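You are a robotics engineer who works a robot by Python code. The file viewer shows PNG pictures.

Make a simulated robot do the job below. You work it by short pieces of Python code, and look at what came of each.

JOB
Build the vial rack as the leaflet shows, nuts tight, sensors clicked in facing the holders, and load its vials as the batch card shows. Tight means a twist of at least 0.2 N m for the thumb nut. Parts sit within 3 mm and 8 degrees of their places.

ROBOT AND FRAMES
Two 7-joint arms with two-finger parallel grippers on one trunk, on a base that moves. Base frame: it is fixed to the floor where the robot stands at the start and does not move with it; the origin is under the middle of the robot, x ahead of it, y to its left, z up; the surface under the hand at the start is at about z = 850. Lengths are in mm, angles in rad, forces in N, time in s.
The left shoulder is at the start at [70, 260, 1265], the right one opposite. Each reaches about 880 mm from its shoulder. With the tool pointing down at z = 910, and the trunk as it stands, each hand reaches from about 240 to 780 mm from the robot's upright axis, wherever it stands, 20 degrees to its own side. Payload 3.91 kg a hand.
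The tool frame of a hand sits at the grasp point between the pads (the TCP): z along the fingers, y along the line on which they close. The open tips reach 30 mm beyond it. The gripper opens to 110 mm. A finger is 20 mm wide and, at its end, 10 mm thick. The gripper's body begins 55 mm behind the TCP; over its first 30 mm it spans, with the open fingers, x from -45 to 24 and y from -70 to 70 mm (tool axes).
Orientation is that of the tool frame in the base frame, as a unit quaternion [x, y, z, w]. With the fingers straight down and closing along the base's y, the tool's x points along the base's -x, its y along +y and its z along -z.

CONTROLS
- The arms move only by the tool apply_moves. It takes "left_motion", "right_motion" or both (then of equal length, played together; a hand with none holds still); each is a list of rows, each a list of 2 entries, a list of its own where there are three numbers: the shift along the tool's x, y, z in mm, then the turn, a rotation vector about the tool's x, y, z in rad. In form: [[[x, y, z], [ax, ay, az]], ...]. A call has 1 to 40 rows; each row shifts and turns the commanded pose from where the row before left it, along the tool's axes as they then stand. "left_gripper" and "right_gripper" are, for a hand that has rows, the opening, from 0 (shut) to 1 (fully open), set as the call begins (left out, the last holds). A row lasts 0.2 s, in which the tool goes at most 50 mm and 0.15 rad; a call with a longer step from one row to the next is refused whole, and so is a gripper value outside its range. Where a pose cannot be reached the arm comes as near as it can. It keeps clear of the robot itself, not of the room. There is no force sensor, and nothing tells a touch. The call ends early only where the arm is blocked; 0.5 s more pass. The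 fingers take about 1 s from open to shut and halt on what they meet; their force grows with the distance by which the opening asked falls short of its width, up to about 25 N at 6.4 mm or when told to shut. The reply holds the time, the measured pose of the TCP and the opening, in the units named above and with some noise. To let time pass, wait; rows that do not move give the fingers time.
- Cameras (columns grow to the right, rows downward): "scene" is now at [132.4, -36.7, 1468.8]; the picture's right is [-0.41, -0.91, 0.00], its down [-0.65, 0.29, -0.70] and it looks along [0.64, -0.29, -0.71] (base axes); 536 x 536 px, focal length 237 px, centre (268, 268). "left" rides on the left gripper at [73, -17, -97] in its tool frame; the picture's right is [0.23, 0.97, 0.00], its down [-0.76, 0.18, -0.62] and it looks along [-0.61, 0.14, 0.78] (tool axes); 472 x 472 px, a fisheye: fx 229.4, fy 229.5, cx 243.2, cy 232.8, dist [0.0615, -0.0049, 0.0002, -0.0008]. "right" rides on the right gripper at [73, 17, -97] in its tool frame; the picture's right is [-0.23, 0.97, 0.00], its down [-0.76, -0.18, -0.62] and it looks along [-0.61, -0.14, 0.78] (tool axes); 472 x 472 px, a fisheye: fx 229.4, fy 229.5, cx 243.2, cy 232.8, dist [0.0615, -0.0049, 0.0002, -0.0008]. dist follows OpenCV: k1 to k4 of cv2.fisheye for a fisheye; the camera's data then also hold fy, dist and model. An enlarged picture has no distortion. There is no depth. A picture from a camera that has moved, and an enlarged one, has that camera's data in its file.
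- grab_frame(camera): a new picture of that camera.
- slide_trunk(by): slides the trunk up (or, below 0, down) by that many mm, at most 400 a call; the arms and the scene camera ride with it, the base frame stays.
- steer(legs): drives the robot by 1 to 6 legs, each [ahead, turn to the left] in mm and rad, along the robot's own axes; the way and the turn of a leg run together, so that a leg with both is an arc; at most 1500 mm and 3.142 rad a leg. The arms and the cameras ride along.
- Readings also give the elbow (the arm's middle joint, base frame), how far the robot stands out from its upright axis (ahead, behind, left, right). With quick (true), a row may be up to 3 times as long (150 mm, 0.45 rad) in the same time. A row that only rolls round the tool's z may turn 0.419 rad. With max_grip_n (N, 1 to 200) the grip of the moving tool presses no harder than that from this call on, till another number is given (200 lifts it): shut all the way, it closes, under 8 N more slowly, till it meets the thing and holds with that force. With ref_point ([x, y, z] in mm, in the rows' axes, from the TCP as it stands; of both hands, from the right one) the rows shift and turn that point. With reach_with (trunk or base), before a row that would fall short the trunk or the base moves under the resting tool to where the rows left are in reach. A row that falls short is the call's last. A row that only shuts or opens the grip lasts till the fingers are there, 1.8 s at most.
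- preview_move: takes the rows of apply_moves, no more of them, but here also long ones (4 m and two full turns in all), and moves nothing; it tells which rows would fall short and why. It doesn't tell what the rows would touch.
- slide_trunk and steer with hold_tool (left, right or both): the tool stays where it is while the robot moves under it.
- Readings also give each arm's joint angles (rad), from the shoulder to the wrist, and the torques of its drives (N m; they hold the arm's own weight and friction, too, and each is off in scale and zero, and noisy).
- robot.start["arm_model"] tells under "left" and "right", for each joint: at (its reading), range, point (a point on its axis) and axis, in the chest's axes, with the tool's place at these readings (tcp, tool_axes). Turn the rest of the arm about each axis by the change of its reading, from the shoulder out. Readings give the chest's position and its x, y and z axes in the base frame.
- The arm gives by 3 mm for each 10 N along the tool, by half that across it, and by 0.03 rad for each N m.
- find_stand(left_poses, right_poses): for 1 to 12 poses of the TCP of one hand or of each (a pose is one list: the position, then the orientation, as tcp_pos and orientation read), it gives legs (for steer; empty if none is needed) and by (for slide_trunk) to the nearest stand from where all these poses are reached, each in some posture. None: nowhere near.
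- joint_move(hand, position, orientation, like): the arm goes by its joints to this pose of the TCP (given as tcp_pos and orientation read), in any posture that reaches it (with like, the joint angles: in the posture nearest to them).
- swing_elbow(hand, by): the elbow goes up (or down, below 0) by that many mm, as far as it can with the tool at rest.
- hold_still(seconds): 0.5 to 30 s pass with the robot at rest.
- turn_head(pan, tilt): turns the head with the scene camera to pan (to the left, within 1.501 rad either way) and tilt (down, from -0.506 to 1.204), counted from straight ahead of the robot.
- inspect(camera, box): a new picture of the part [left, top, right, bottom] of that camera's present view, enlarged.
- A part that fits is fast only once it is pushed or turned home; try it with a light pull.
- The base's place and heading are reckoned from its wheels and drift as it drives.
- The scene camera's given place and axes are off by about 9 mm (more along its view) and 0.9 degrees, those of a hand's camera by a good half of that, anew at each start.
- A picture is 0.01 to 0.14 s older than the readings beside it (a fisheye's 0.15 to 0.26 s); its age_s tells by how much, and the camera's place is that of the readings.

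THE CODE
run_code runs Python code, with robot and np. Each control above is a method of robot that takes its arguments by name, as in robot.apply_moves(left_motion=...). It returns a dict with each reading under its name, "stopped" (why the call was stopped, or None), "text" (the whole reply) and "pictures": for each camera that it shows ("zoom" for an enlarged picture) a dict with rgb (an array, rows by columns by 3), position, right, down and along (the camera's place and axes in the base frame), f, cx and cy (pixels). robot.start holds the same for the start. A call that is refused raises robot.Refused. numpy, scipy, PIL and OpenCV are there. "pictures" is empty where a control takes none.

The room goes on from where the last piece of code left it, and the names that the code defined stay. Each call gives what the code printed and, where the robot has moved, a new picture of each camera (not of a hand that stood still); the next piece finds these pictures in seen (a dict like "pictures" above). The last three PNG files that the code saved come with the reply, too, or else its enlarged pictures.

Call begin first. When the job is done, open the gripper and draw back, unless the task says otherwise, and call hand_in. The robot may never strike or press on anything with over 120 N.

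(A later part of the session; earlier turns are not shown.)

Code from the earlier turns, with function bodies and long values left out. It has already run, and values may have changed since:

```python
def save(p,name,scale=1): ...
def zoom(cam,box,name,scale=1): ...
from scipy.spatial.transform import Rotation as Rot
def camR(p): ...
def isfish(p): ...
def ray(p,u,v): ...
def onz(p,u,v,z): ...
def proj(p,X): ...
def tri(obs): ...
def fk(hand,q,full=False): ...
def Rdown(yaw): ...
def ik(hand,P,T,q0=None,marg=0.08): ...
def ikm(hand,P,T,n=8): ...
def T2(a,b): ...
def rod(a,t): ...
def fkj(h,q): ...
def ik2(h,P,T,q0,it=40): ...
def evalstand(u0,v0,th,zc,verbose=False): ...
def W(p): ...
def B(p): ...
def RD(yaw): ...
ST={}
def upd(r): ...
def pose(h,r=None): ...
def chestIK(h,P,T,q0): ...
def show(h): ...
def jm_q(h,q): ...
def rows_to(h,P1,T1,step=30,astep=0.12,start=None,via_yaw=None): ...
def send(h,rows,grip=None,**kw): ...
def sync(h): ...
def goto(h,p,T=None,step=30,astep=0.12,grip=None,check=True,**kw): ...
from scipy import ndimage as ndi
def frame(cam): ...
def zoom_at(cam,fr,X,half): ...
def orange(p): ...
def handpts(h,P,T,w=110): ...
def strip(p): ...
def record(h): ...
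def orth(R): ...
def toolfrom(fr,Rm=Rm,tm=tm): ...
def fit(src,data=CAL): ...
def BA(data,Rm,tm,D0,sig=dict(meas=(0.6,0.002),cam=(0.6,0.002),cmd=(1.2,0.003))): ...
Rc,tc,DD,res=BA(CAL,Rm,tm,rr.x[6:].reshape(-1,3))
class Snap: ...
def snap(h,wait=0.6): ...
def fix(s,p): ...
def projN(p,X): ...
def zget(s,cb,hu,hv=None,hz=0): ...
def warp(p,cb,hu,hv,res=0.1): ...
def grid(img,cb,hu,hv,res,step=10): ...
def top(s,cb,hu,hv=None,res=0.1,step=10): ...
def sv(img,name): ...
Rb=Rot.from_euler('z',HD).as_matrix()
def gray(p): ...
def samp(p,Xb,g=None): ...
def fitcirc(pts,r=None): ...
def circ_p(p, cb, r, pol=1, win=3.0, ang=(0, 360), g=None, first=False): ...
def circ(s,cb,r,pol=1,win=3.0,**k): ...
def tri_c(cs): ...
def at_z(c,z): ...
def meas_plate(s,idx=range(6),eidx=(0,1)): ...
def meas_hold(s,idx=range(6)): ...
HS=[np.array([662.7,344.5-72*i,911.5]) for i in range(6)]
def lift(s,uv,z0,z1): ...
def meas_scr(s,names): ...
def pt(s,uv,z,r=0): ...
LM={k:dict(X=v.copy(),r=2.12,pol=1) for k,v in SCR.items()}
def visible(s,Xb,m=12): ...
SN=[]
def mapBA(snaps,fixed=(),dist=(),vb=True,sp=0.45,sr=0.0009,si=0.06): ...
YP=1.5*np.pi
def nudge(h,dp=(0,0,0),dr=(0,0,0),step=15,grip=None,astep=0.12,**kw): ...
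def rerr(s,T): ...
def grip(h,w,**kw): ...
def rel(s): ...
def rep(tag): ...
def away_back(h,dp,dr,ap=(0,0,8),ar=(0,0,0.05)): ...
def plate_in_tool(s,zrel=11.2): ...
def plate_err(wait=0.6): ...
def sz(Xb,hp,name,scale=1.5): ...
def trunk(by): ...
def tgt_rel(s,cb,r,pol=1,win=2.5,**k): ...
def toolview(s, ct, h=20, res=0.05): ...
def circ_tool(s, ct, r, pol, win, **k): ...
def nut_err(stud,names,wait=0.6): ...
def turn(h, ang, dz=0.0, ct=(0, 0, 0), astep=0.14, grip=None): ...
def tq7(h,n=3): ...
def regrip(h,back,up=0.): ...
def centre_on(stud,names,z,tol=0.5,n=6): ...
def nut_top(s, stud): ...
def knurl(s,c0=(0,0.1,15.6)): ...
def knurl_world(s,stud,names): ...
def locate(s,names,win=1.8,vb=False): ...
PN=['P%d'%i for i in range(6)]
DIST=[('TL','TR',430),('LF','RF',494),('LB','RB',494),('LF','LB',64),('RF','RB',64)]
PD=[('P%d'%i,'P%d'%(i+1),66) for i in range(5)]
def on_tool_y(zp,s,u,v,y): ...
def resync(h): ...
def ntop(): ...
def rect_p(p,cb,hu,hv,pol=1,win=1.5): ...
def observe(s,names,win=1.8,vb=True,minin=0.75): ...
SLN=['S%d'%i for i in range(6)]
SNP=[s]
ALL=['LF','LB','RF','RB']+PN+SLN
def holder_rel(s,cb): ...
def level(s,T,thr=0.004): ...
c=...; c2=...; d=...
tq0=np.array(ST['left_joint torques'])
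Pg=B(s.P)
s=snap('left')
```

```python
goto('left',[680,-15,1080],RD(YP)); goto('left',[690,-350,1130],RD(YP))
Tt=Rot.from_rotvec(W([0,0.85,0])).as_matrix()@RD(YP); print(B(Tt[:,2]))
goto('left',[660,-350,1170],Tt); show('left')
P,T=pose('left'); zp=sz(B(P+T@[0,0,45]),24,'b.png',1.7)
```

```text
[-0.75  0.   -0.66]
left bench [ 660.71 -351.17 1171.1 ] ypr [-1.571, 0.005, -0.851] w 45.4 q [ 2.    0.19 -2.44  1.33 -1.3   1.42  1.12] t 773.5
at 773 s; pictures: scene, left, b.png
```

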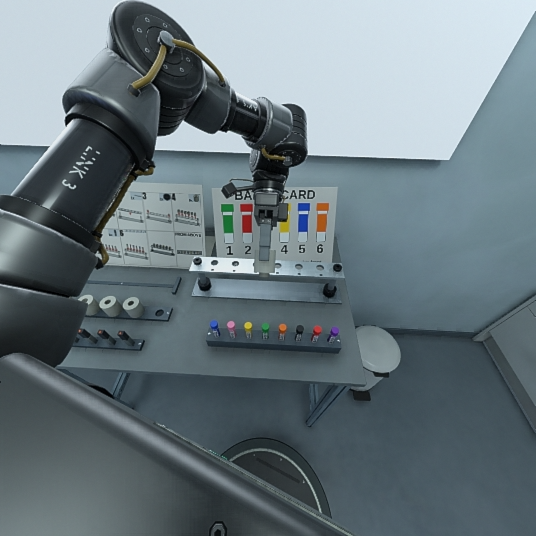

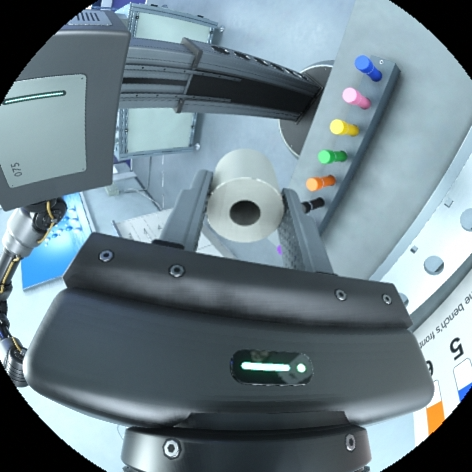

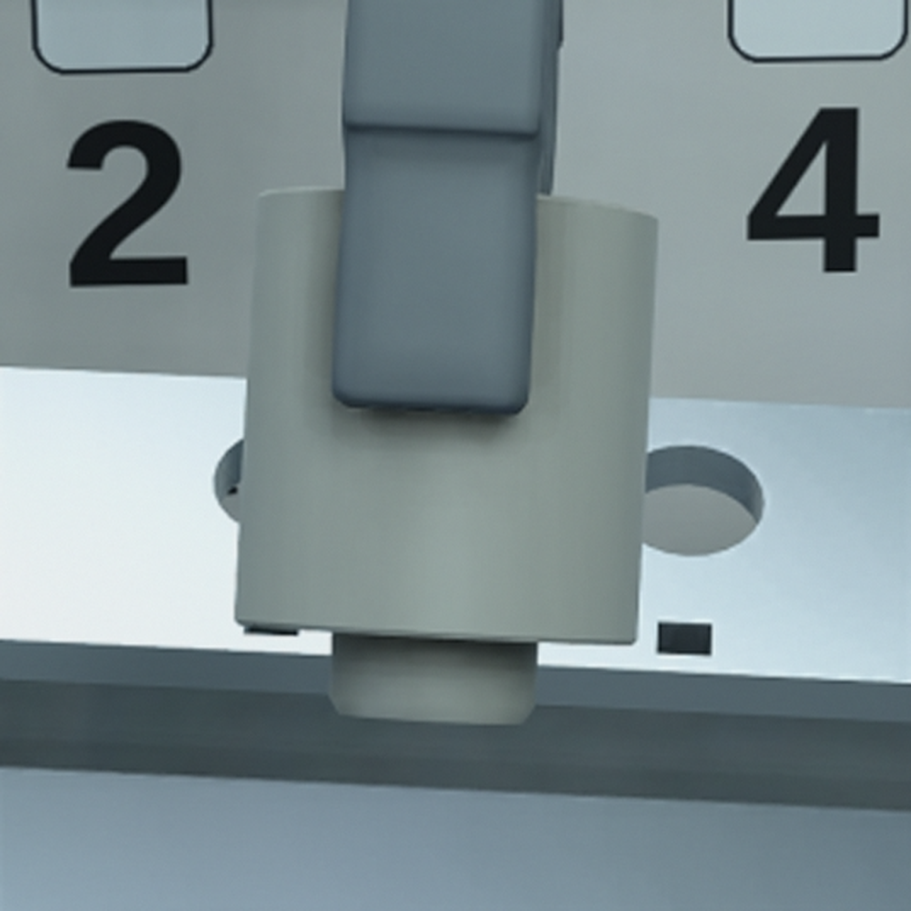

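```python
def force(dtau,h='left'):
    # external force on the tool (bench axes) from a change of joint torques
    C=np.array(ST['chest axes']).T; p_,t_,J,ps=fkj(h,np.array(ST[h+'_joint angles']))
    A=J[:3].T/1000; w=1/np.array([0.25,0.25,0.1,0.1,0.03,0.03,0.03])
    return B(C@np.linalg.lstsq(A*w[:,None],-dtau*w,rcond=None)[0])
def part_err(tip,X,names,wait=0.6,tq0=None,vb=True):
    s=snap('left',wait); locate(s,names); e=s.Pb+s.Tb@tip-X; tilt=np.cross(s.Tb[:,2],[0,0,-1.])
    s.tq=np.array(ST['left_joint torques']); s.F=force(s.tq-tq0) if tq0 is not None else np.zeros(3)
    if vb: print('err',e,'tilt',(tilt[:2]*1000).round(0),'n',len(s.obs),'z-cmd %.1f'%(s.Pb[2]-s.cmd[0][2]),'F',s.F.round(1))
    return e,tilt,s
def align(tip,X,names,zh=2.5,tol=0.55,n=8,Tdes=None):
    e,tilt,s=part_err(tip,X,names)
    for it in range(n):
        if np.hypot(*e[:2])<tol and abs(e[2]-zh)<1.5: break
        k=1 if it==0 else 0.8; dr=np.zeros(3)
        if it<3:
            dr=Rot.from_matrix(Rb.T@Tdes@s.Tb.T).as_rotvec() if Tdes is not None else np.r_[tilt[:2],0]
            dr=dr*(abs(dr)>0.005)
        dp=np.array([-k*e[0],-k*e[1],k*(zh-e[2])])-np.cross(dr,s.Tb@tip)
        nudge('left',dp,dr,step=10); e,tilt,s=part_err(tip,X,names)
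    return e,tilt,s
def tqavg(n=2): return np.mean([upd(robot.hold_still(seconds=0.5))['left_joint torques'] for i in range(n)],0)
def hold_inhand(s,z0):
    c=circ_tool(s,[0,0,z0],9.08,1,2.0); k=9.09/c['r']; zr=c['o'][2]+(z0-c['o'][2])*k; z=0.5*(z0+zr)
    X=c['o']+(c['c']-c['o'])*(z-c['o'][2])/(z0-c['o'][2]); print('in hand',X,'z by radius %.2f by pose %.2f'%(zr,z0),'inl %.2f'%c['inl']); return X
goto('left',[690,-350,1130],RD(YP)); goto('left',[770,-480,1085],RD(YP)); goto('left',[784.5,-514.5,1070],RD(YP)); show('left')
s=resync('left'); top_=hold_inhand(s,Pg[2]-911.8); tip=top_+[0,0,59.6]
def near(i): return [n%j for j in range(max(0,i-2),i+1) for n in('P%d','S%d')]
i=5; X=LM['P5']['X']
e,tilt,s=align(tip,X,near(i)); save(s.fr,'a.png',1.5); show('left')
```

```text
left bench [ 782.82 -516.15 1070.2 ] ypr [-1.574, 0.0, 0.0] w 45.4 q [ 1.81 -0.11 -2.29  0.92 -1.09  0.62  1.44] t 778.3
in hand [-0.12 -0.07  4.91] z by radius 4.91 by pose 4.92 inl 0.93
err [-2.4  -1.13 28.64] tilt [ 1. -0.] n 3 z-cmd 0.6 F [0. 0. 0.]
err [1.   1.9  2.98] tilt [ 0. -0.] n 3 z-cmd 1.0 F [0. 0. 0.]
err [ 0.44 -0.19  2.89] tilt [-0. -1.] n 3 z-cmd 1.3 F [0. 0. 0.]
left bench [ 785.64 -514.74 1045.7 ] ypr [-1.574, 0.0, 0.0] w 45.4 q [ 1.75 -0.12 -2.26  0.86 -1.11  0.58  1.4 ] t 783.0
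at 783 s; pictures: scene, left, a.png
```

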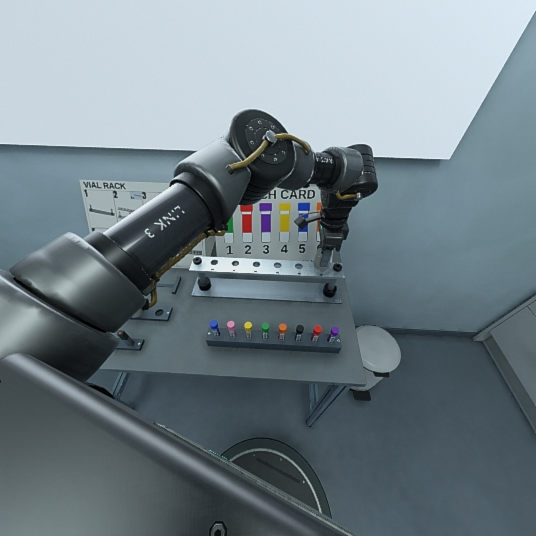

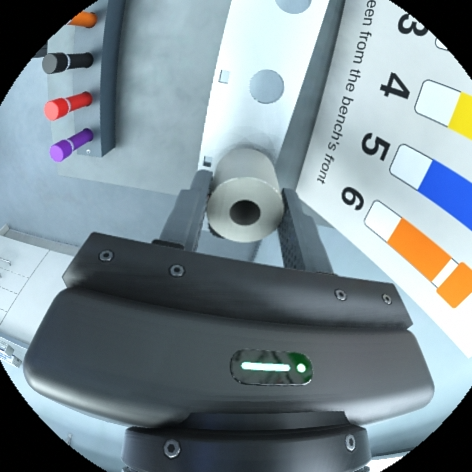

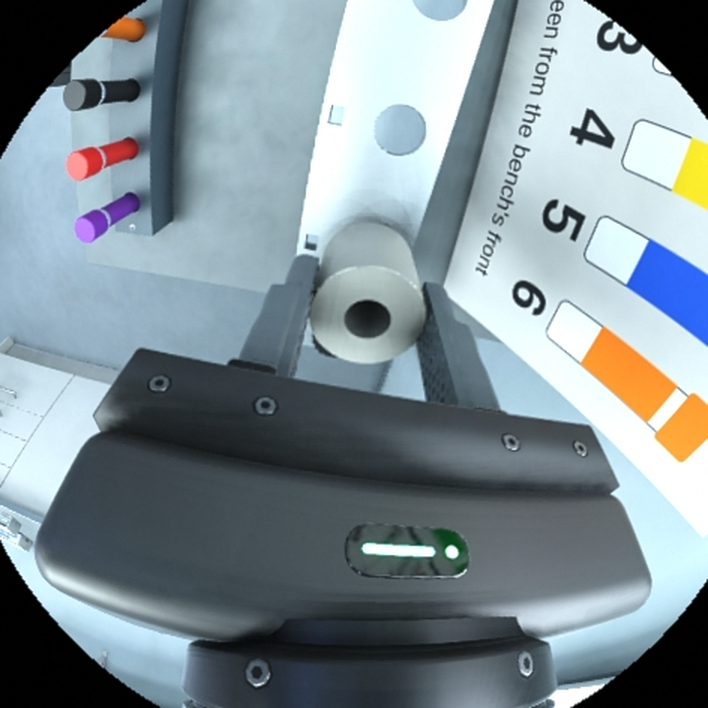

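```python
def insert(tip,X,names,depth,steps=(-4,-3,-3),fmax=9,fine=-1.5,nfine=6):
    tq0=tqavg(); e,tilt,s=part_err(tip,X,names,0,tq0,False); zc0=s.Pb[2]-s.cmd[0][2]; tot=0
    for by in list(steps)+[fine]*nfine:
        trunk(by); tot+=by; e,tilt,s=part_err(tip,X,names,0.5,tq0)
        if s.F[2]>fmax or s.Pb[2]-s.cmd[0][2]-zc0>fmax*0.3+1.5: break
    return e,s,tot
e,s,tot=insert(tip,X,near(5),9.6); print(tot)
print(hold_inhand(s,top_[2])); save(s.fr,'a.png',0.3)
```

```text
err [-0.09  0.25 -0.99] tilt [ 0. -0.] n 3 z-cmd 1.5 F [ 0.  -0.1 -0. ]
err [ 0.14 -0.04 -3.57] tilt [-0. -0.] n 3 z-cmd 1.9 F [0.1 0.1 0.2]
err [ 0.36 -0.   -7.49] tilt [-3.  0.] n 2 z-cmd 1.0 F [0.1 0.5 0.4]
err [-0.15 -0.   -8.44] tilt [-3. -0.] n 2 z-cmd 1.5 F [ 0.   0.5 -0.7]
err [ 0.14 -0.02 -9.66] tilt [-1.  1.] n 2 z-cmd 1.8 F [0.2 0.7 0.7]
err [ 0.14 -0.03 -9.69] tilt [-1.  1.] n 2 z-cmd 3.3 F [-0.   0.8  3.1]
err [ 0.21 -0.01 -9.69] tilt [-0.  2.] n 2 z-cmd 4.8 F [-0.4  0.4  7.1]
err [ 0.24 -0.02 -9.69] tilt [1. 0.] n 2 z-cmd 6.3 F [0.8 0.8 7.8]
-17.5
in hand [-0.14 -0.06  4.93] z by radius 4.95 by pose 4.91 inl 0.92
[-0.14 -0.06  4.93]
at 794 s; pictures: scene, right, left, a.png
```

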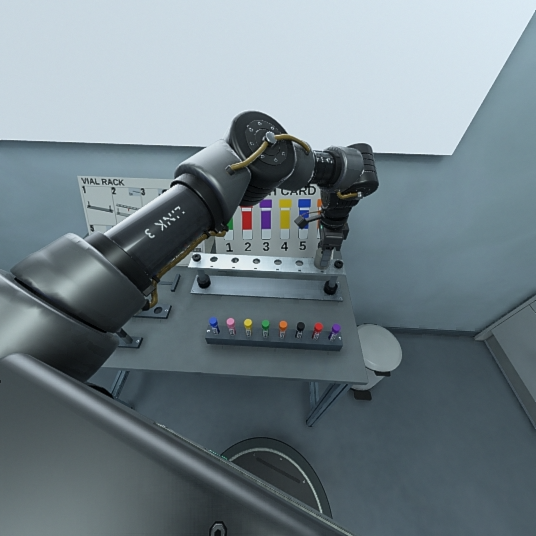

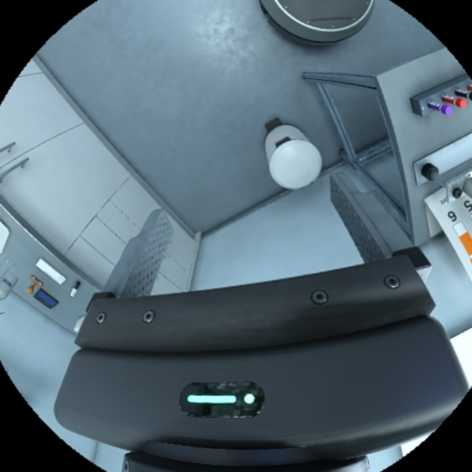

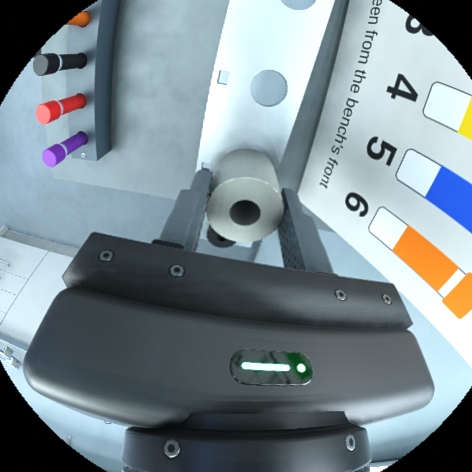

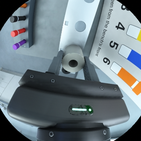

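```python
def release(tot,w,up=50):
    trunk(3.5); grip('left',w); trunk(-tot-3.5); nudge('left',[0,0,up+tot],step=15); resync('left')
def travel(pts,T,step=35):
    for p_ in pts: goto('left',p_,T,step=step)
def pick_holder(j):
    goto('left',HS[j]+[0,0,80],RD(YP)); s=resync('left')
    d,c,c2=holder_rel(s,HS[j]); print('seen',d,round(c2['r'],2),round(c2['inl'],2))
    assert abs(c2['r']-9.08)<0.25 and np.hypot(*d[:2])<6
    nudge('left',[d[0],d[1],d[2]+4],level(s,RD(YP),0.003),step=15)
    for it in range(5):
        s=snap('left'); d,c,c2=holder_rel(s,HS[j]); print('  at grip',d,round(c2['r'],2),round(c2['inl'],2),rerr(s,RD(YP))*1000)
        if np.hypot(*d[:2])<0.8: break
        nudge('left',[0.8*d[0],0.8*d[1],0])
    w=grip('left',0); assert 44<w<47,w
    s=snap('left'); Pg=B(s.P); Tg=s.T.copy()
    nudge('left',[0,0,12],step=4); nudge('left',[0,0,80],step=20)
    return Pg,Tg
def place_holder(i,Pg,Tg):
    X=LM['P%d'%i]['X']
    goto('left',X+[0,0,92],Tg); s=resync('left'); top_=hold_inhand(s,Pg[2]-911.8); tip=top_+[0,0,59.6]
    names=near(i)+(['LF','LB'] if i<2 else [])
    e,tilt,s=align(tip,X,names,Tdes=Tg); assert np.hypot(*e[:2])<1.0 and len(s.obs)>=1
    e,s,tot=insert(tip,X,names,9.6); t2=hold_inhand(s,top_[2])
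    assert e[2]<-9.0 and abs(t2-top_).max()<0.8,'not seated'
    release(tot,68); return s
release(tot,68); show('left')
travel([[750,-350,1085],[700,-100,1085],[665,57,1020]],RD(YP))
Pg,Tg=pick_holder(4)
travel([[690,-20,1085],[750,-300,1085]],Tg)
s=place_holder(4,Pg,Tg); show('left')
sz([785,-480,1000],40,'a.png',1.3)
```

```text
left bench [ 785.9 -515.3 1076.7] ypr [-1.57, 0.0, 0.0] w 68.4 q [ 1.79 -0.11 -2.22  0.86 -1.18  0.6   1.36] t 797.7
seen [ -0.25   1.76 -80.33] 9.09 0.98
  at grip [-1.    0.07 -5.92] 9.12 0.99 [0.56 0.26 0.55]
  at grip [-0.11 -0.03 -5.56] 9.11 1.0 [0.26 0.72 0.17]
in hand [ 0.07 -0.08  5.15] z by radius 5.19 by pose 5.12 inl 0.90
err [ 0.23  2.23 27.1 ] tilt [ 0. -0.] n 3 z-cmd 0.8 F [0. 0. 0.]
err [-0.36 -0.63  2.24] tilt [ 0. -0.] n 3 z-cmd 0.5 F [0. 0. 0.]
err [0.9  0.27 2.82] tilt [-0.  0.] n 3 z-cmd 0.9 F [0. 0. 0.]
err [0.1  0.04 2.3 ] tilt [ 0. -0.] n 3 z-cmd 0.6 F [0. 0. 0.]
err [-0.52  0.23 -1.5 ] tilt [0. 1.] n 3 z-cmd 0.8 F [-0.  -0.1 -0.2]
err [-0.23  0.18 -4.  ] tilt [ 0. -1.] n 3 z-cmd 1.3 F [0.1 0.3 1.1]
err [ 0.19  0.   -7.21] tilt [-0. -0.] n 2 z-cmd 1.1 F [0.  0.4 0.2]
err [ 0.42  0.   -8.62] tilt [-0. -0.] n 3 z-cmd 1.2 F [-0.2  0.5  0.4]
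err [-0.36 -0.02 -9.59] tilt [ 1. -0.] n 2 z-cmd 1.8 F [0.4 0.6 1.8]
err [-0.34 -0.03 -9.42] tilt [ 1. -0.] n 3 z-cmd 3.4 F [0.  1.  4.3]
err [-0.37 -0.02 -9.54] tilt [ 1. -0.] n 2 z-cmd 4.8 F [0.2 1.4 6. ]
err [-0.36 -0.03 -9.56] tilt [ 1. -0.] n 3 z-cmd 6.3 F [0.2 1.4 9.5]
in hand [ 0.06 -0.07  5.17] z by radius 5.19 by pose 5.15 inl 0.92
left bench [ 784.78 -449.09 1077.3 ] ypr [-1.57, 0.0, 0.0] w 68.0 q [ 1.81  0.12 -2.08  1.15 -1.22  0.41  1.38] t 839.3
at 839 s; pictures: scene, right, left, a.png
```

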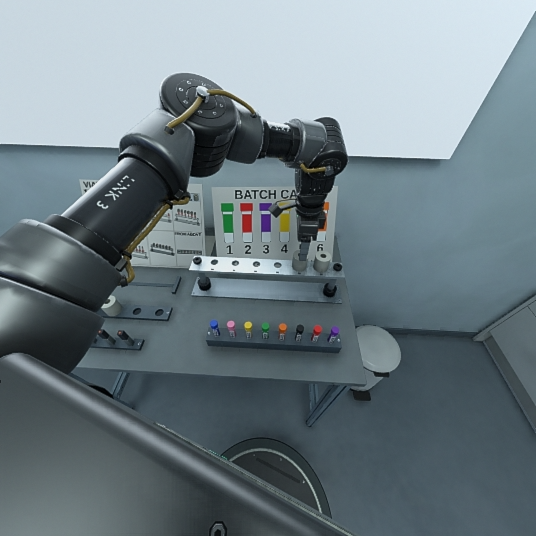

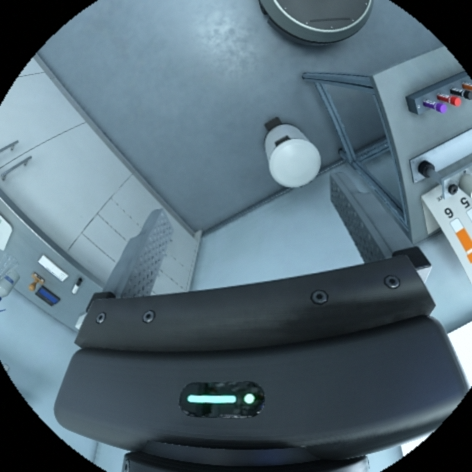

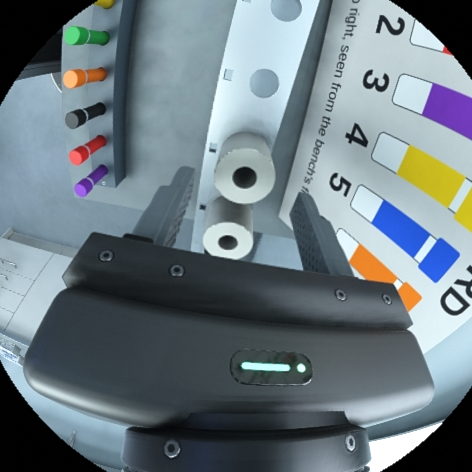

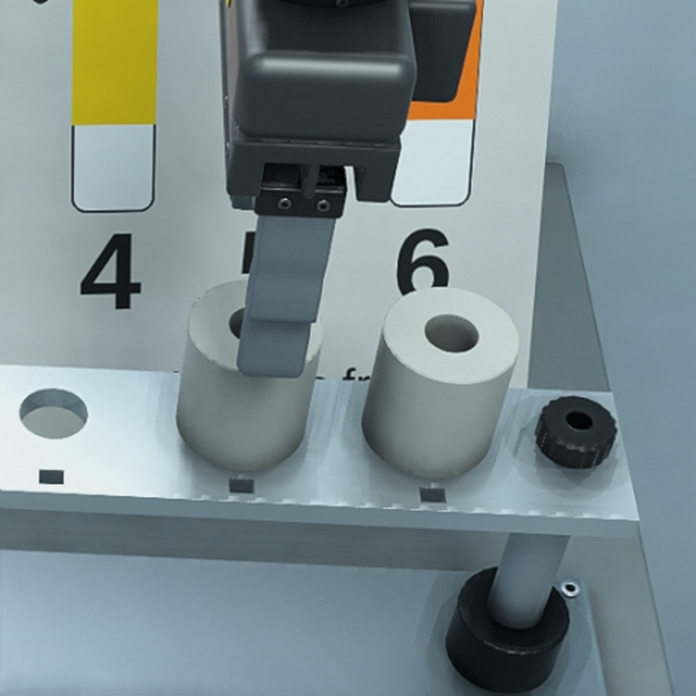

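```python
for i in (3,2):
    print('--- holder',i)
    travel([[750,-250,1085],[700,-60,1080],[665,HS[i][1],1010]],RD(YP))
    Pg,Tg=pick_holder(i)
    travel([[700,-20,1085],[755,LM['P%d'%i]['X'][1]+70,1085]],Tg)
    s=place_holder(i,Pg,Tg); show('left')
sz([785,-400,1000],55,'a.png',1.3)
```

```text
--- holder 3
seen [ -0.58  -1.77 -82.19] 9.12 0.94
  at grip [-0.6  -0.09 -3.68] 9.17 0.99 [0.65 0.44 0.38]
in hand [ 0.3  -0.05  2.92] z by radius 2.70 by pose 3.14 inl 0.91
err [-1.29 -0.47 27.9 ] tilt [-1. -4.] n 3 z-cmd 0.3 F [0. 0. 0.]
err [0.23 0.09 1.37] tilt [-1. -4.] n 3 z-cmd -0.8 F [0. 0. 0.]
err [-0.08 -0.21 -2.78] tilt [-3. -3.] n 2 z-cmd -1.0 F [ 0.   0.4 -0.3]
err [ 0.27 -0.21 -5.37] tilt [-1. -3.] n 2 z-cmd -0.5 F [-0.1  0.2  0.1]
err [ 0.45 -0.21 -8.12] tilt [-2. -4.] n 2 z-cmd -0.3 F [-0.4  0.5  0.5]
err [ 0.48 -0.21 -9.65] tilt [-2. -3.] n 2 z-cmd -0.3 F [-0.4  0.3 -0.1]
err [ 0.52 -0.2  -9.41] tilt [-1. -0.] n 2 z-cmd 1.4 F [-0.1  0.5  3. ]
err [ 0.53 -0.21 -9.51] tilt [0. 2.] n 2 z-cmd 2.8 F [0.2 1.1 6.2]
err [ 0.52 -0.21 -9.51] tilt [0. 2.] n 2 z-cmd 4.3 F [0.1 1.3 7.8]
in hand [ 0.38 -0.07  2.81] z by radius 2.69 by pose 2.92 inl 0.92
left bench [ 785.57 -383.81 1076.4 ] ypr [-1.571, 0.0, 0.0] w 68.6 q [ 1.84  0.3  -2.06  1.36 -1.22  0.34  1.39] t 875.5
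--- holder 2
PREVIEW: left hand would fall short: row 6, 7, 8 (row 6: joint 3, 5 at its end (1 is at the shoulder); short by 9.0 mm and 0.0 rad; another posture of the arm reaches the last pose; with reach_with the robot looks for a place from which the rows are in reach)
Traceback (most recent call last):
  File "code77", line 4, in <module>
    travel([[750,-250,1085],[700,-60,1080],[665,HS[i][1],1010]],RD(YP))
    ~~~~~~^^^^^^^^^^^^^^^^^^^^^^^^^^^^^^^^^^^^^^^^^^^^^^^^^^^^^^^^^^^^^
  File "code76", line 5, in travel
    for p_ in pts: goto('left',p_,T,step=step)
                   ~~~~^^^^^^^^^^^^^^^^^^^^^^^
  File "code19", line 7, in goto
    if 'every row is in reach' not in t: print('PREVIEW:',t); raise RuntimeError('preview')
                                                              ^^^^^^^^^^^^^^^^^^^^^^^^^^^^^
RuntimeError: preview
at 879 s; pictures: scene, left, 2517_zoom.png, 2518_zoom.png, 2519_zoom.png
```

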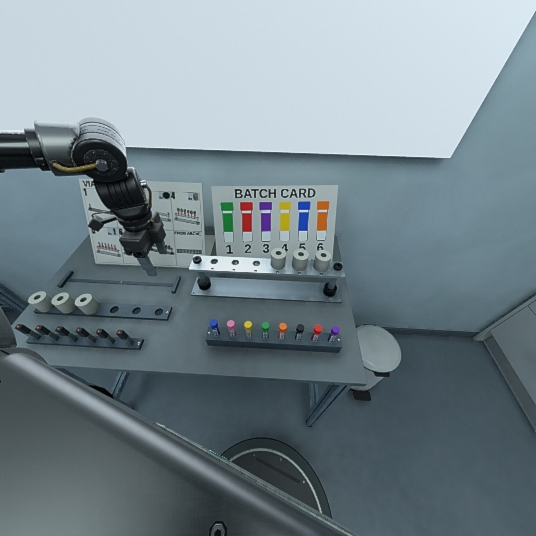

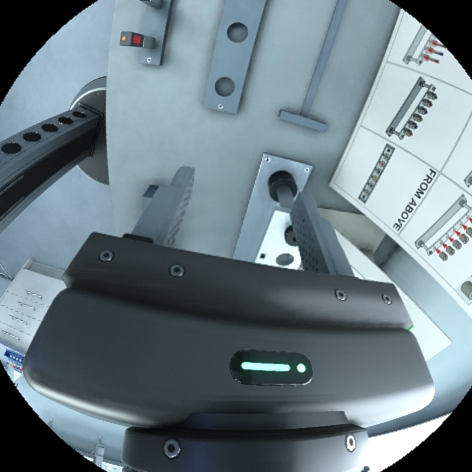

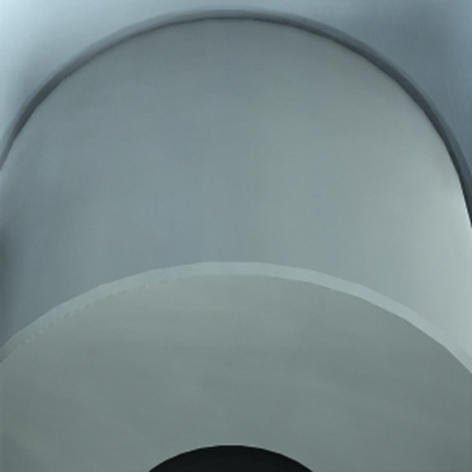

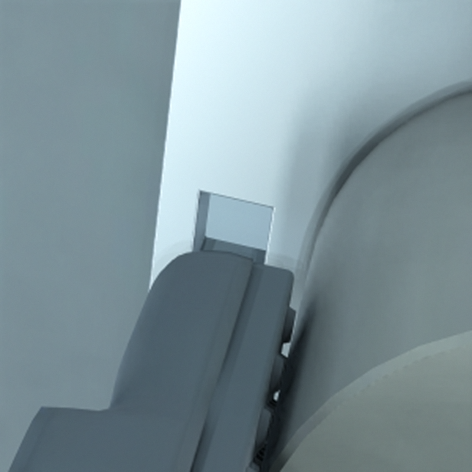

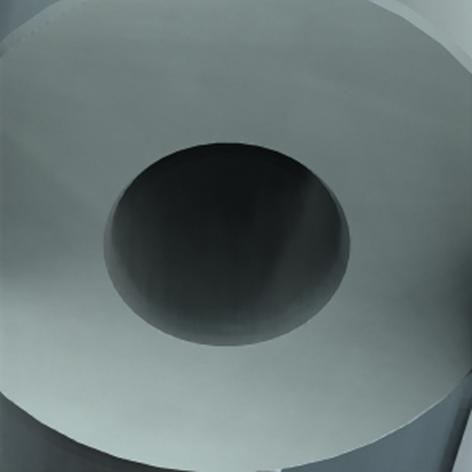

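```python
trunk(30); print(ST['chest position'])
i=2
travel([[690,0,1020],[665,100,995]],RD(YP)); show('left')
Pg,Tg=pick_holder(i); show('left')
travel([[685,40,1020],[705,-40,1085],[755,LM['P%d'%i]['X'][1]+70,1085]],Tg)
s=place_holder(i,Pg,Tg); show('left')
sz([785,-400,1000],55,'a.png',1.3)
```

```text
[43.7, -392.8, 1348.5]
left bench [665.05  94.79 993.9 ] ypr [-1.571, 0.002, -0.003] w 68.6 q [ 1.9   1.51 -2.27  1.76 -1.21 -0.05  0.57] t 882.7
seen [  0.45   2.96 -79.14] 9.08 0.94
  at grip [-0.89  0.02 -3.19] 9.13 0.97 [-1.24 -3.56  1.14]
  at grip [-0.92 -0.24 -3.19] 9.13 0.99 [-1.29 -3.46  1.04]
  at grip [-0.06 -0.45 -4.62] 9.18 0.98 [-1.54 -3.43  1.52]
left bench [ 663.    199.86 1008.3 ] ypr [-1.571, 0.002, -0.003] w 45.7 q [ 1.79  1.62 -2.04  1.47 -1.33  0.01  0.19] t 892.9
in hand [-0.13 -0.01  3.68] z by radius 3.32 by pose 4.03 inl 0.93
err [ 2.2   0.32 29.97] tilt [-1. -3.] n 3 z-cmd -0.6 F [0. 0. 0.]
err [0.33 0.1  3.32] tilt [-1. -3.] n 3 z-cmd 0.2 F [0. 0. 0.]
err [-0.44  0.16 -0.95] tilt [-2. -3.] n 3 z-cmd -0.1 F [-0.1 -0.2  0.5]
err [-0.11  0.2  -3.88] tilt [-2. -4.] n 2 z-cmd 0.0 F [-0.   0.1  0.7]
err [ 0.16  0.28 -6.94] tilt [-1. -4.] n 2 z-cmd -0.0 F [-0.3 -0.1  0.2]
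err [-0.54  0.05 -7.85] tilt [-1. -3.] n 2 z-cmd 0.5 F [-0.1 -0.1  0.6]
err [ -0.36  -0.   -10.04] tilt [-1. -3.] n 2 z-cmd -0.1 F [-0.  -0.   0.2]
err [ -0.19   0.16 -10.15] tilt [-1. -3.] n 2 z-cmd 1.2 F [-0.2  0.   3.1]
err [ -0.2    0.17 -10.17] tilt [-1. -3.] n 2 z-cmd 2.7 F [-0.  1.  5.]
err [ -0.19   0.15 -10.16] tilt [-1. -3.] n 2 z-cmd 4.2 F [-0.   0.9  8. ]
err [ -0.18   0.14 -10.13] tilt [-0. -2.] n 2 z-cmd 5.8 F [0.1 0.8 9.2]
in hand [-0.01 -0.04  3.5 ] z by radius 3.31 by pose 3.68 inl 0.93
left bench [ 782.47 -315.35 1074.9 ] ypr [-1.571, 0.002, -0.003] w 68.7 q [ 1.77  0.48 -2.    1.49 -1.25  0.21  1.34] t 918.2
at 918 s; pictures: scene, right, left, a.png
```

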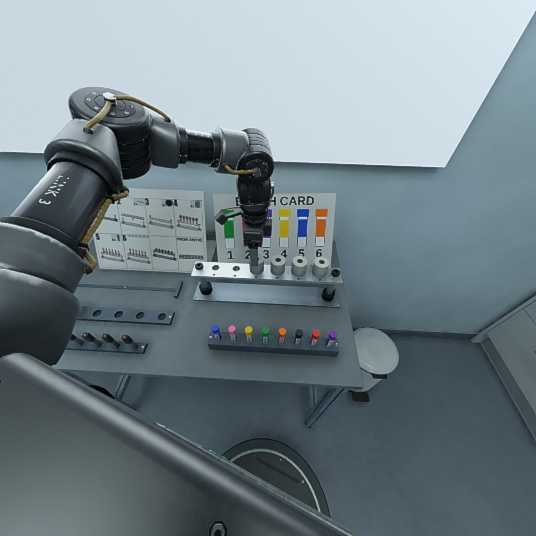

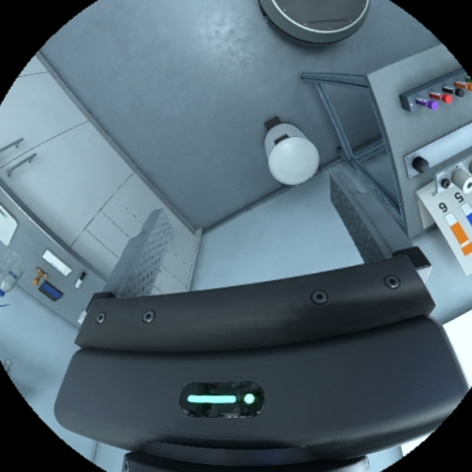

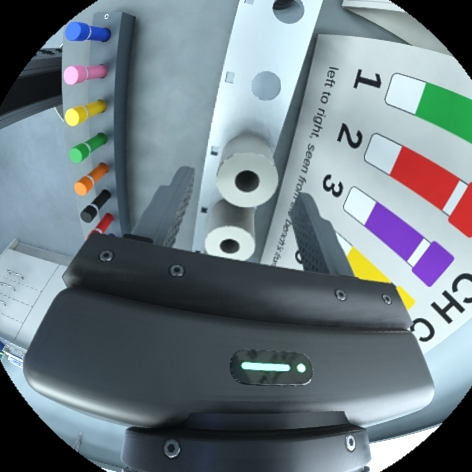

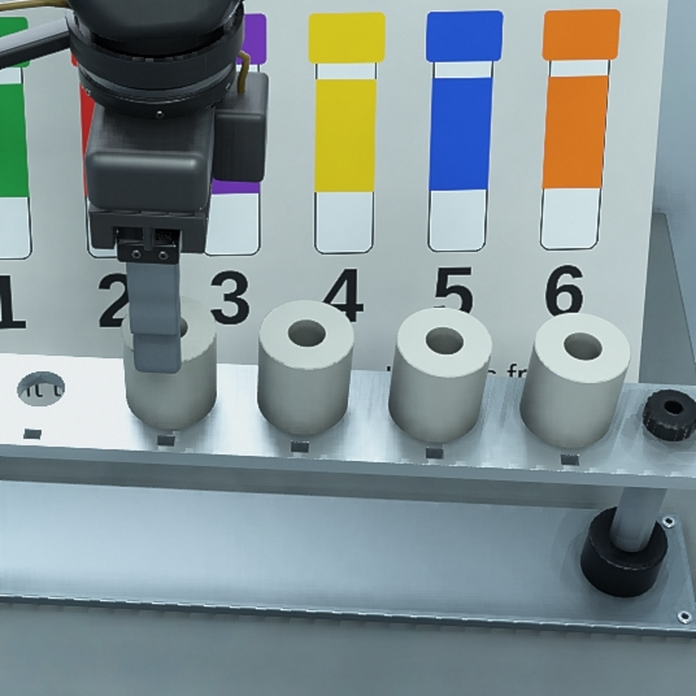

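```python
for i in (1,0):
    print('--- holder',i)
    travel([[750,-170,1085],[700,-60,1070],[690,0,1020],[665,100,995]],RD(YP))
    Pg,Tg=pick_holder(i); show('left')
    travel([[670,150,1005],[685,40,1020],[705,-40,1085],[755,LM['P%d'%i]['X'][1]+50,1085]],Tg)
    s=place_holder(i,Pg,Tg); show('left')
sz([785,-330,1000],70,'a.png',1.5)
```

```text
--- holder 1
seen [  0.13   1.59 -73.66] 9.08 0.97
  at grip [-3.17  0.37 -8.24] 9.1 0.98 [ 3.21 -0.88  0.69]
  at grip [-0.82 -0.58 -8.39] 9.12 0.98 [ 3.22 -1.07  0.97]
  at grip [-0.1   1.01 -7.23] 9.04 0.98 [ 3.81 -1.42  1.16]
  at grip [ 0.06 -0.77 -8.05] 9.12 0.98 [ 3.29 -0.88  0.65]
left bench [ 659.22  273.42 1013.  ] ypr [-1.571, -0.002, -0.001] w 45.3 q [ 1.66  1.6  -1.96  1.16 -1.29  0.12 -0.09] t 936.0
in hand [-0.74 -0.08  7.54] z by radius 7.57 by pose 7.50 inl 0.96
err [ 3.33  0.81 29.81] tilt [ 2. -2.] n 3 z-cmd 0.2 F [0. 0. 0.]
err [-0.12 -0.98  3.34] tilt [ 2. -2.] n 3 z-cmd 1.0 F [0. 0. 0.]
err [ 0.14 -0.15  2.61] tilt [ 2. -1.] n 3 z-cmd 1.0 F [0. 0. 0.]
err [-0.22 -0.02 -1.6 ] tilt [ 2. -2.] n 3 z-cmd 0.7 F [ 0.1 -0.  -0.2]
err [-0.44 -0.21 -4.61] tilt [ 3. -2.] n 3 z-cmd 0.7 F [ 0.3  0.1 -0. ]
err [-0.23 -0.21 -7.29] tilt [ 1. -1.] n 2 z-cmd 1.1 F [0.1 0.1 0.1]
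err [ 0.08 -0.17 -8.29] tilt [ 2. -1.] n 2 z-cmd 1.6 F [ 0.3  0.2 -0.1]
err [-0.33 -0.2  -9.98] tilt [ 2. -0.] n 2 z-cmd 1.4 F [0.9 0.4 2.4]
err [-0.42 -0.22 -9.95] tilt [ 3. -1.] n 2 z-cmd 2.9 F [0.8 0.9 5.1]
err [-0.42 -0.21 -9.98] tilt [ 2. -0.] n 2 z-cmd 4.4 F [1.  1.2 6.6]
err [-0.42 -0.21 -9.97] tilt [ 2. -0.] n 2 z-cmd 5.9 F [ 1.1  1.8 10.2]
in hand [-0.75 -0.07  7.56] z by radius 7.57 by pose 7.54 inl 0.96
left bench [ 784.68 -250.71 1080.3 ] ypr [-1.571, -0.004, -0.001] w 68.1 q [ 1.83  0.64 -2.07  1.59 -1.22  0.2   1.28] t 962.2
--- holder 0
seen [ -1.53  -2.82 -79.56] 9.14 0.97
  at grip [ 0.71  4.36 -1.71] 9.02 0.97 [ 2.89 -1.76  0.85]
  at grip [ 0.01 -0.07 -3.77] 9.17 0.97 [ 2.96 -1.74  0.85]
left bench [ 660.4   348.15 1007.7 ] ypr [-1.571, 0.003, -0.0] w 45.8 q [ 1.61  1.45 -2.17  0.67 -1.21  0.43 -0.36] t 978.0
in hand [ 0.38 -0.06  2.79] z by radius 2.92 by pose 2.66 inl 0.94
err [ 0.53 -3.55 28.65] tilt [-6.  0.] n 3 z-cmd 0.6 F [0. 0. 0.]
err [ 0.21 -0.57  2.36] tilt [-6.  1.] n 3 z-cmd 0.4 F [0. 0. 0.]
err [-0.47  0.34  3.12] tilt [-6.  1.] n 3 z-cmd 1.1 F [0. 0. 0.]
err [-0.4   0.25  1.33] tilt [-7.  1.] n 3 z-cmd -0.2 F [0. 0. 0.]
err [-0.09  0.36 -1.84] tilt [-7.  0.] n 3 z-cmd 0.6 F [-0.1 -0.1  0.3]
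err [ 0.07  0.31 -5.56] tilt [-6.  1.] n 2 z-cmd -0.1 F [-0.  -0.1  0. ]
err [-0.36 -0.03 -7.94] tilt [-6. -0.] n 2 z-cmd 0.5 F [-0.  0. -0.]
err [-0.27  0.02 -9.5 ] tilt [-6.  0.] n 2 z-cmd 0.5 F [0.1 0.  0.2]
err [-0.26 -0.03 -9.56] tilt [-5.  1.] n 2 z-cmd 1.9 F [-0.3  0.5  2.7]
err [-0.23 -0.09 -9.58] tilt [-4.  1.] n 2 z-cmd 3.4 F [-0.4  1.4  6.2]
err [-0.2  -0.18 -9.63] tilt [-4.  1.] n 2 z-cmd 4.8 F [-0.2  1.7  7.8]
in hand [ 0.34 -0.05  2.86] z by radius 2.93 by pose 2.79 inl 0.94
left bench [ 784.07 -186.75 1075.3 ] ypr [-1.569, 0.006, -0.001] w 68.5 q [ 1.83  0.78 -2.07  1.63 -1.26  0.17  1.17] t 1002.9
at 1003 s; pictures: scene, left, a.png
```

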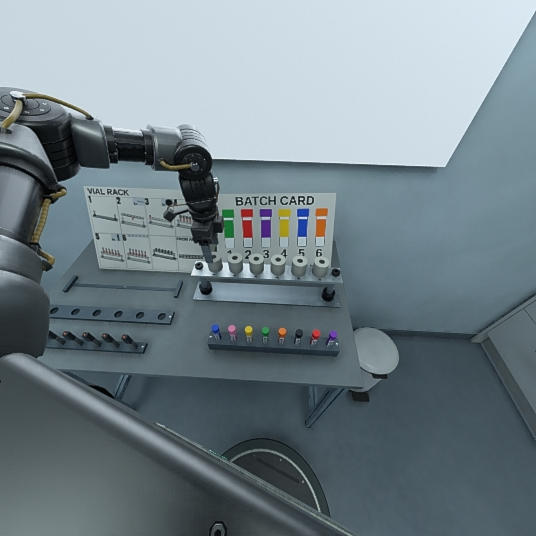

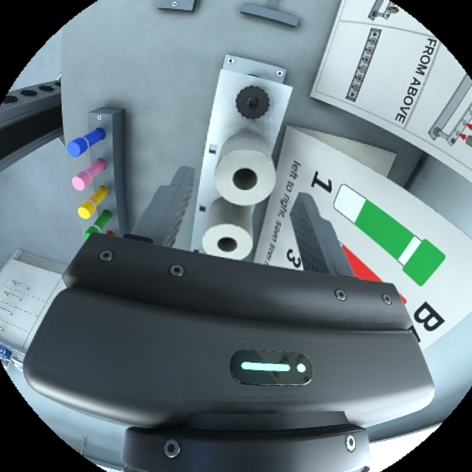

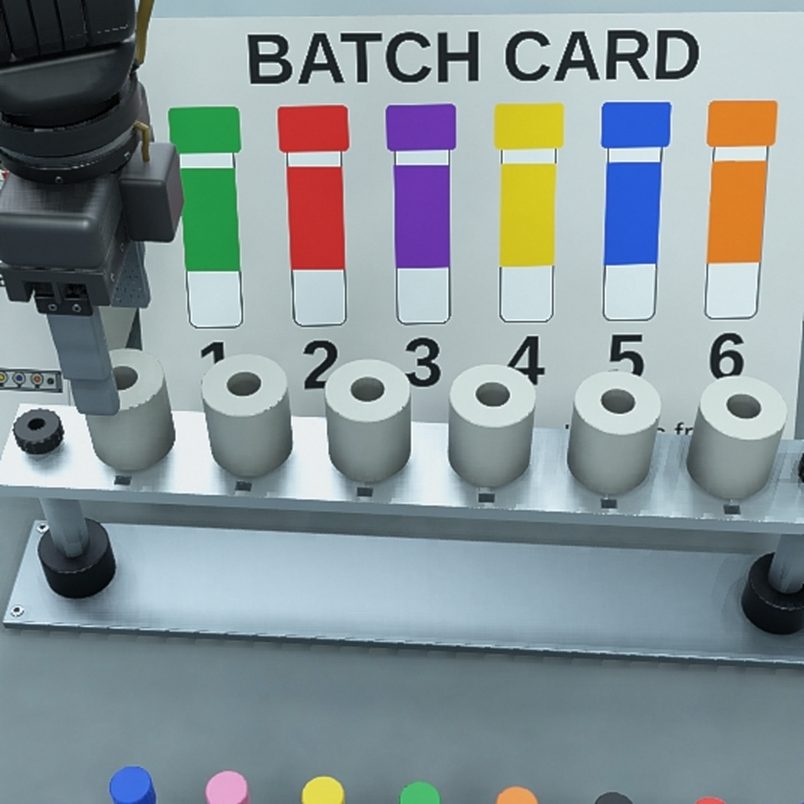

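```python
s=resync('left'); show('left'); print(ST['chest position'])
travel([[735,-130,1085],[700,-60,1070],[680,0,1020]],RD(YP))
goto('left',[620,60,1000],RD(1.25*np.pi),grip=0.4)
goto('left',[590,85,1000],RD(np.pi)); show('left')
s=snap('left')
DB=np.array([B(d) for d in DD]); print(DB)
sv(top(s,[556,60,934.3],40,60,0.1,5),'a.png')
save(zget(s,DB[5]-[0,0,35],14,14,45),'b.png',1.8)
```

```text
left bench [ 784.07 -186.75 1075.2 ] ypr [-1.569, 0.006, -0.001] w 68.5 q [ 1.83  0.78 -2.07  1.63 -1.26  0.17  1.17] t 1003.5
[43.3, -392.5, 1347.5]
left bench [ 590.3    85.17 1001.3 ] ypr [3.137, 0.004, 0.001] w 44.8 q [ 1.77  1.7  -2.08  2.04 -1.31 -0.16 -0.9 ] t 1010.3
[[554.06 302.4  934.4 ]
 [554.06 247.22 934.38]
 [554.06 192.05 934.35]
 [554.07 136.88 934.35]
 [554.06  81.73 934.36]
 [554.06  26.59 934.36]]
at 1011 s; pictures: scene, left, a.png, b.png
```

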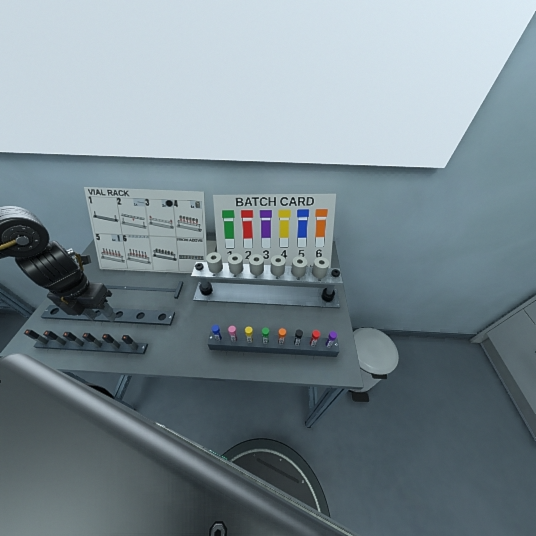

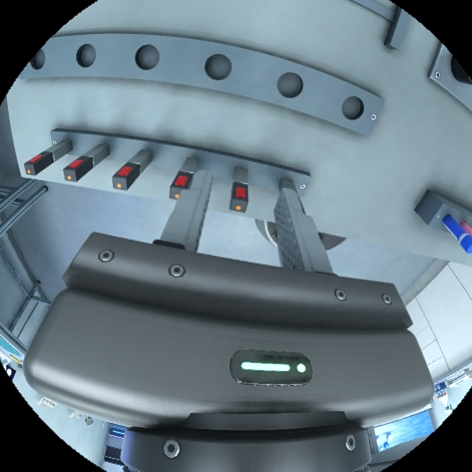

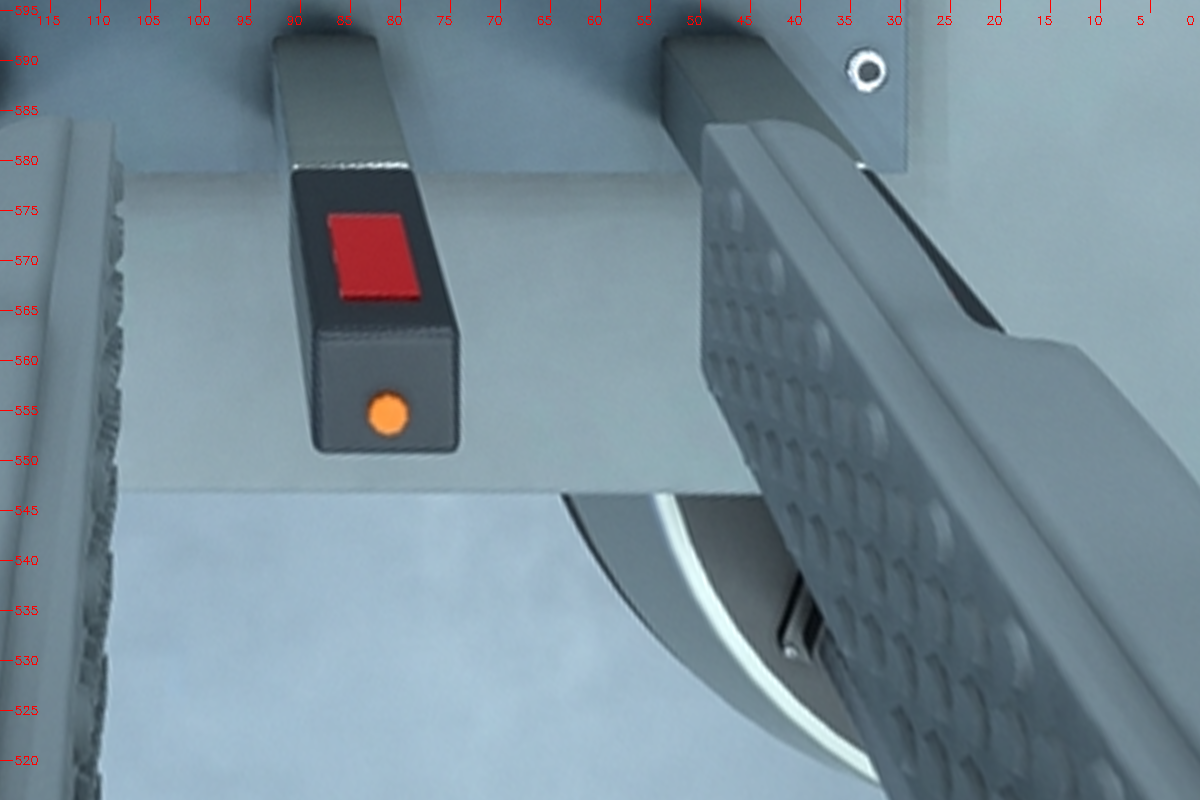

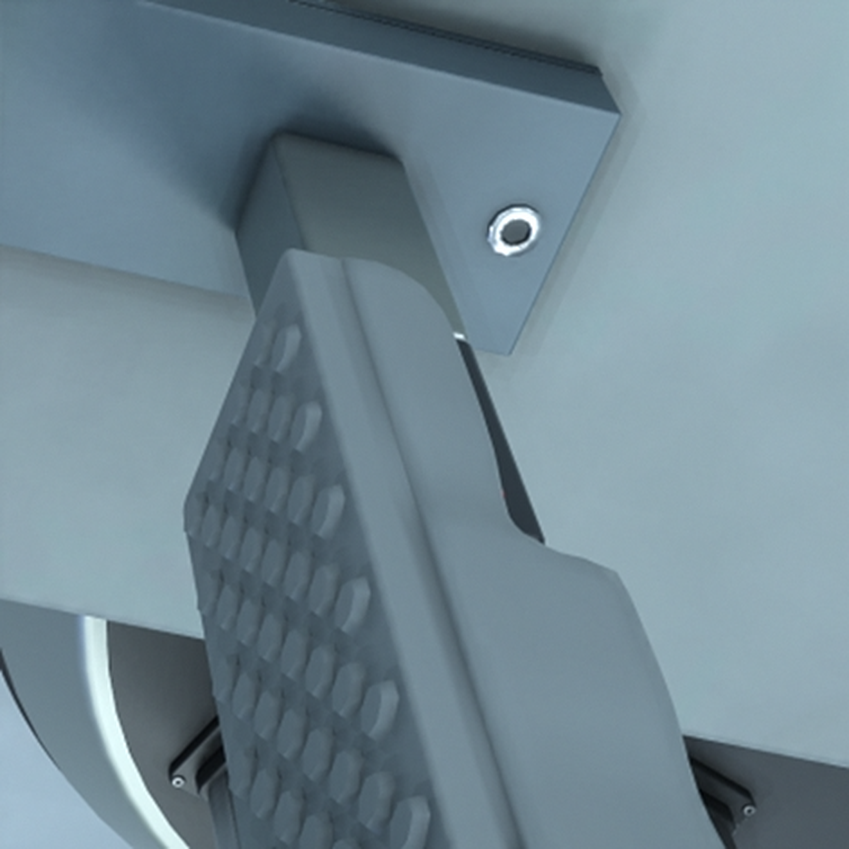

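```python
def chan_or(p): a=p['rgb'].astype(np.float32); return a[...,0]-a[...,2]
_circ0=circ
def dot_obs(s,X):
    p=fix(s,zget(s,X,7)); return circ_p(p,X,2.0,-1,1.6,g=chan_or(p))
for i in range(6): LM['D%d'%i]=dict(X=np.array([554.06,164.5+55*(2.5-i),934.6]),r=2.0,pol=-1,dot=True)
def observe(s,names,win=1.8,vb=True,minin=0.75):
    if not hasattr(s,'obs'): s.obs={}; SN.append(s)
    for n in names:
        L=LM[n]
        if not visible(s,L['X']): continue
        try:
            if L.get('dot'):
                p=fix(s,zget(s,L['X'],9)); o=max(orange(p),key=lambda o:o[2]); X0=B(onz(p,o[0]+.5,o[1]+.5,L['X'][2]))
                c=circ_p(p,X0,2.0,-1,0.8,g=chan_or(p)); ok=c['inl']>0.6 and abs(c['r']-2.05)<0.25 and np.linalg.norm(c['c']-L['X'])<4
            elif 'h' in L:
                c=rect_p(fix(s,zget(s,L['X'],max(L['h'])+4)),L['X'],*L['h'],pol=L['pol'],win=min(win,1.5)); ok=c['inl']>minin and abs(c['h']-L['h']).max()<0.13
            else:
                c=circ(s,L['X'],L['r'],L['pol'],win=win); ok=c['inl']>minin and abs(c['r']-L['r'])<0.1+0.012*L['r']
        except Exception as ex: continue
        if vb: print(n,c['c']-L['X'],np.round(c.get('h',c['r']),2),round(c['inl'],2),'' if ok else 'REJ')
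        if ok: s.obs[n]=c
DN=['D%d'%i for i in range(6)]
LM['QR']=dict(X=lift(s,[588.8,33.2],934.3,861.5),r=1.6,pol=1); print(LM['QR'])
for j in range(6): LM['E%d'%j]=dict(X=np.array([662.5,344.7-72*j,862.]),r=12.4,pol=1)
EN=['E%d'%j for j in range(6)]
observe(s,DN+['QR']+EN); SS=[s]
goto('left',[553,27,985],RD(np.pi),grip=0.33); show('left')
s=snap('left'); observe(s,DN+['QR']+EN); SS.append(s)
save(zget(s,DB[5]-[0,0,35],14,14,45),'b.png',1.8)
```

```text
{'X': array([557.1,   3.7, 861.5]), 'r': 1.6, 'pol': 1}
D0 [ 1.12 -0.52 -0.  ] 2.05 1.0 
D1 [ 1.06 -0.58 -0.  ] 2.03 1.0 
D2 [ 0.97 -0.61 -0.  ] 2.02 1.0 
D3 [ 0.88 -0.7  -0.  ] 2.02 0.73 
D4 [ 0.79 -0.72 -0.  ] 1.98 1.0 
QR [ 0.06 -0.05  0.  ] 1.62 0.99 
E1 [ 0.71 -1.15  0.  ] 13.06 1.0 REJ
E2 [ 0.62 -1.08  0.  ] 13.06 1.0 REJ
E3 [ 0.53 -1.01  0.  ] 13.08 0.96 REJ
E4 [ 0.43 -1.12  0.  ] 13.11 0.98 REJ
E5 [ 0.38 -0.98  0.  ] 13.07 0.99 REJ
left bench [552.79  28.81 984.2 ] ypr [3.141, 0.004, -0.003] w 36.8 q [ 1.69  1.63 -2.13  2.26 -1.22 -0.29 -0.65] t 1012.0
D2 [ 0.37 -0.4  -0.  ] 2.01 1.0 
D3 [ 0.45 -0.45 -0.  ] 2.0 1.0 
D4 [ 0.51 -0.45 -0.  ] 1.97 1.0 
D5 [ 0.57 -0.42 -0.  ] 1.97 1.0 
QR [0.07 0.68 0.  ] 1.62 1.0 
E3 [-0.1  -0.63  0.  ] 13.06 0.92 REJ
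E4 [-0.01 -0.5   0.  ] 13.02 0.98 REJ
E5 [-0.03 -0.46  0.  ] 13.06 0.97 REJ
at 1013 s; pictures: scene, left, b.png
```

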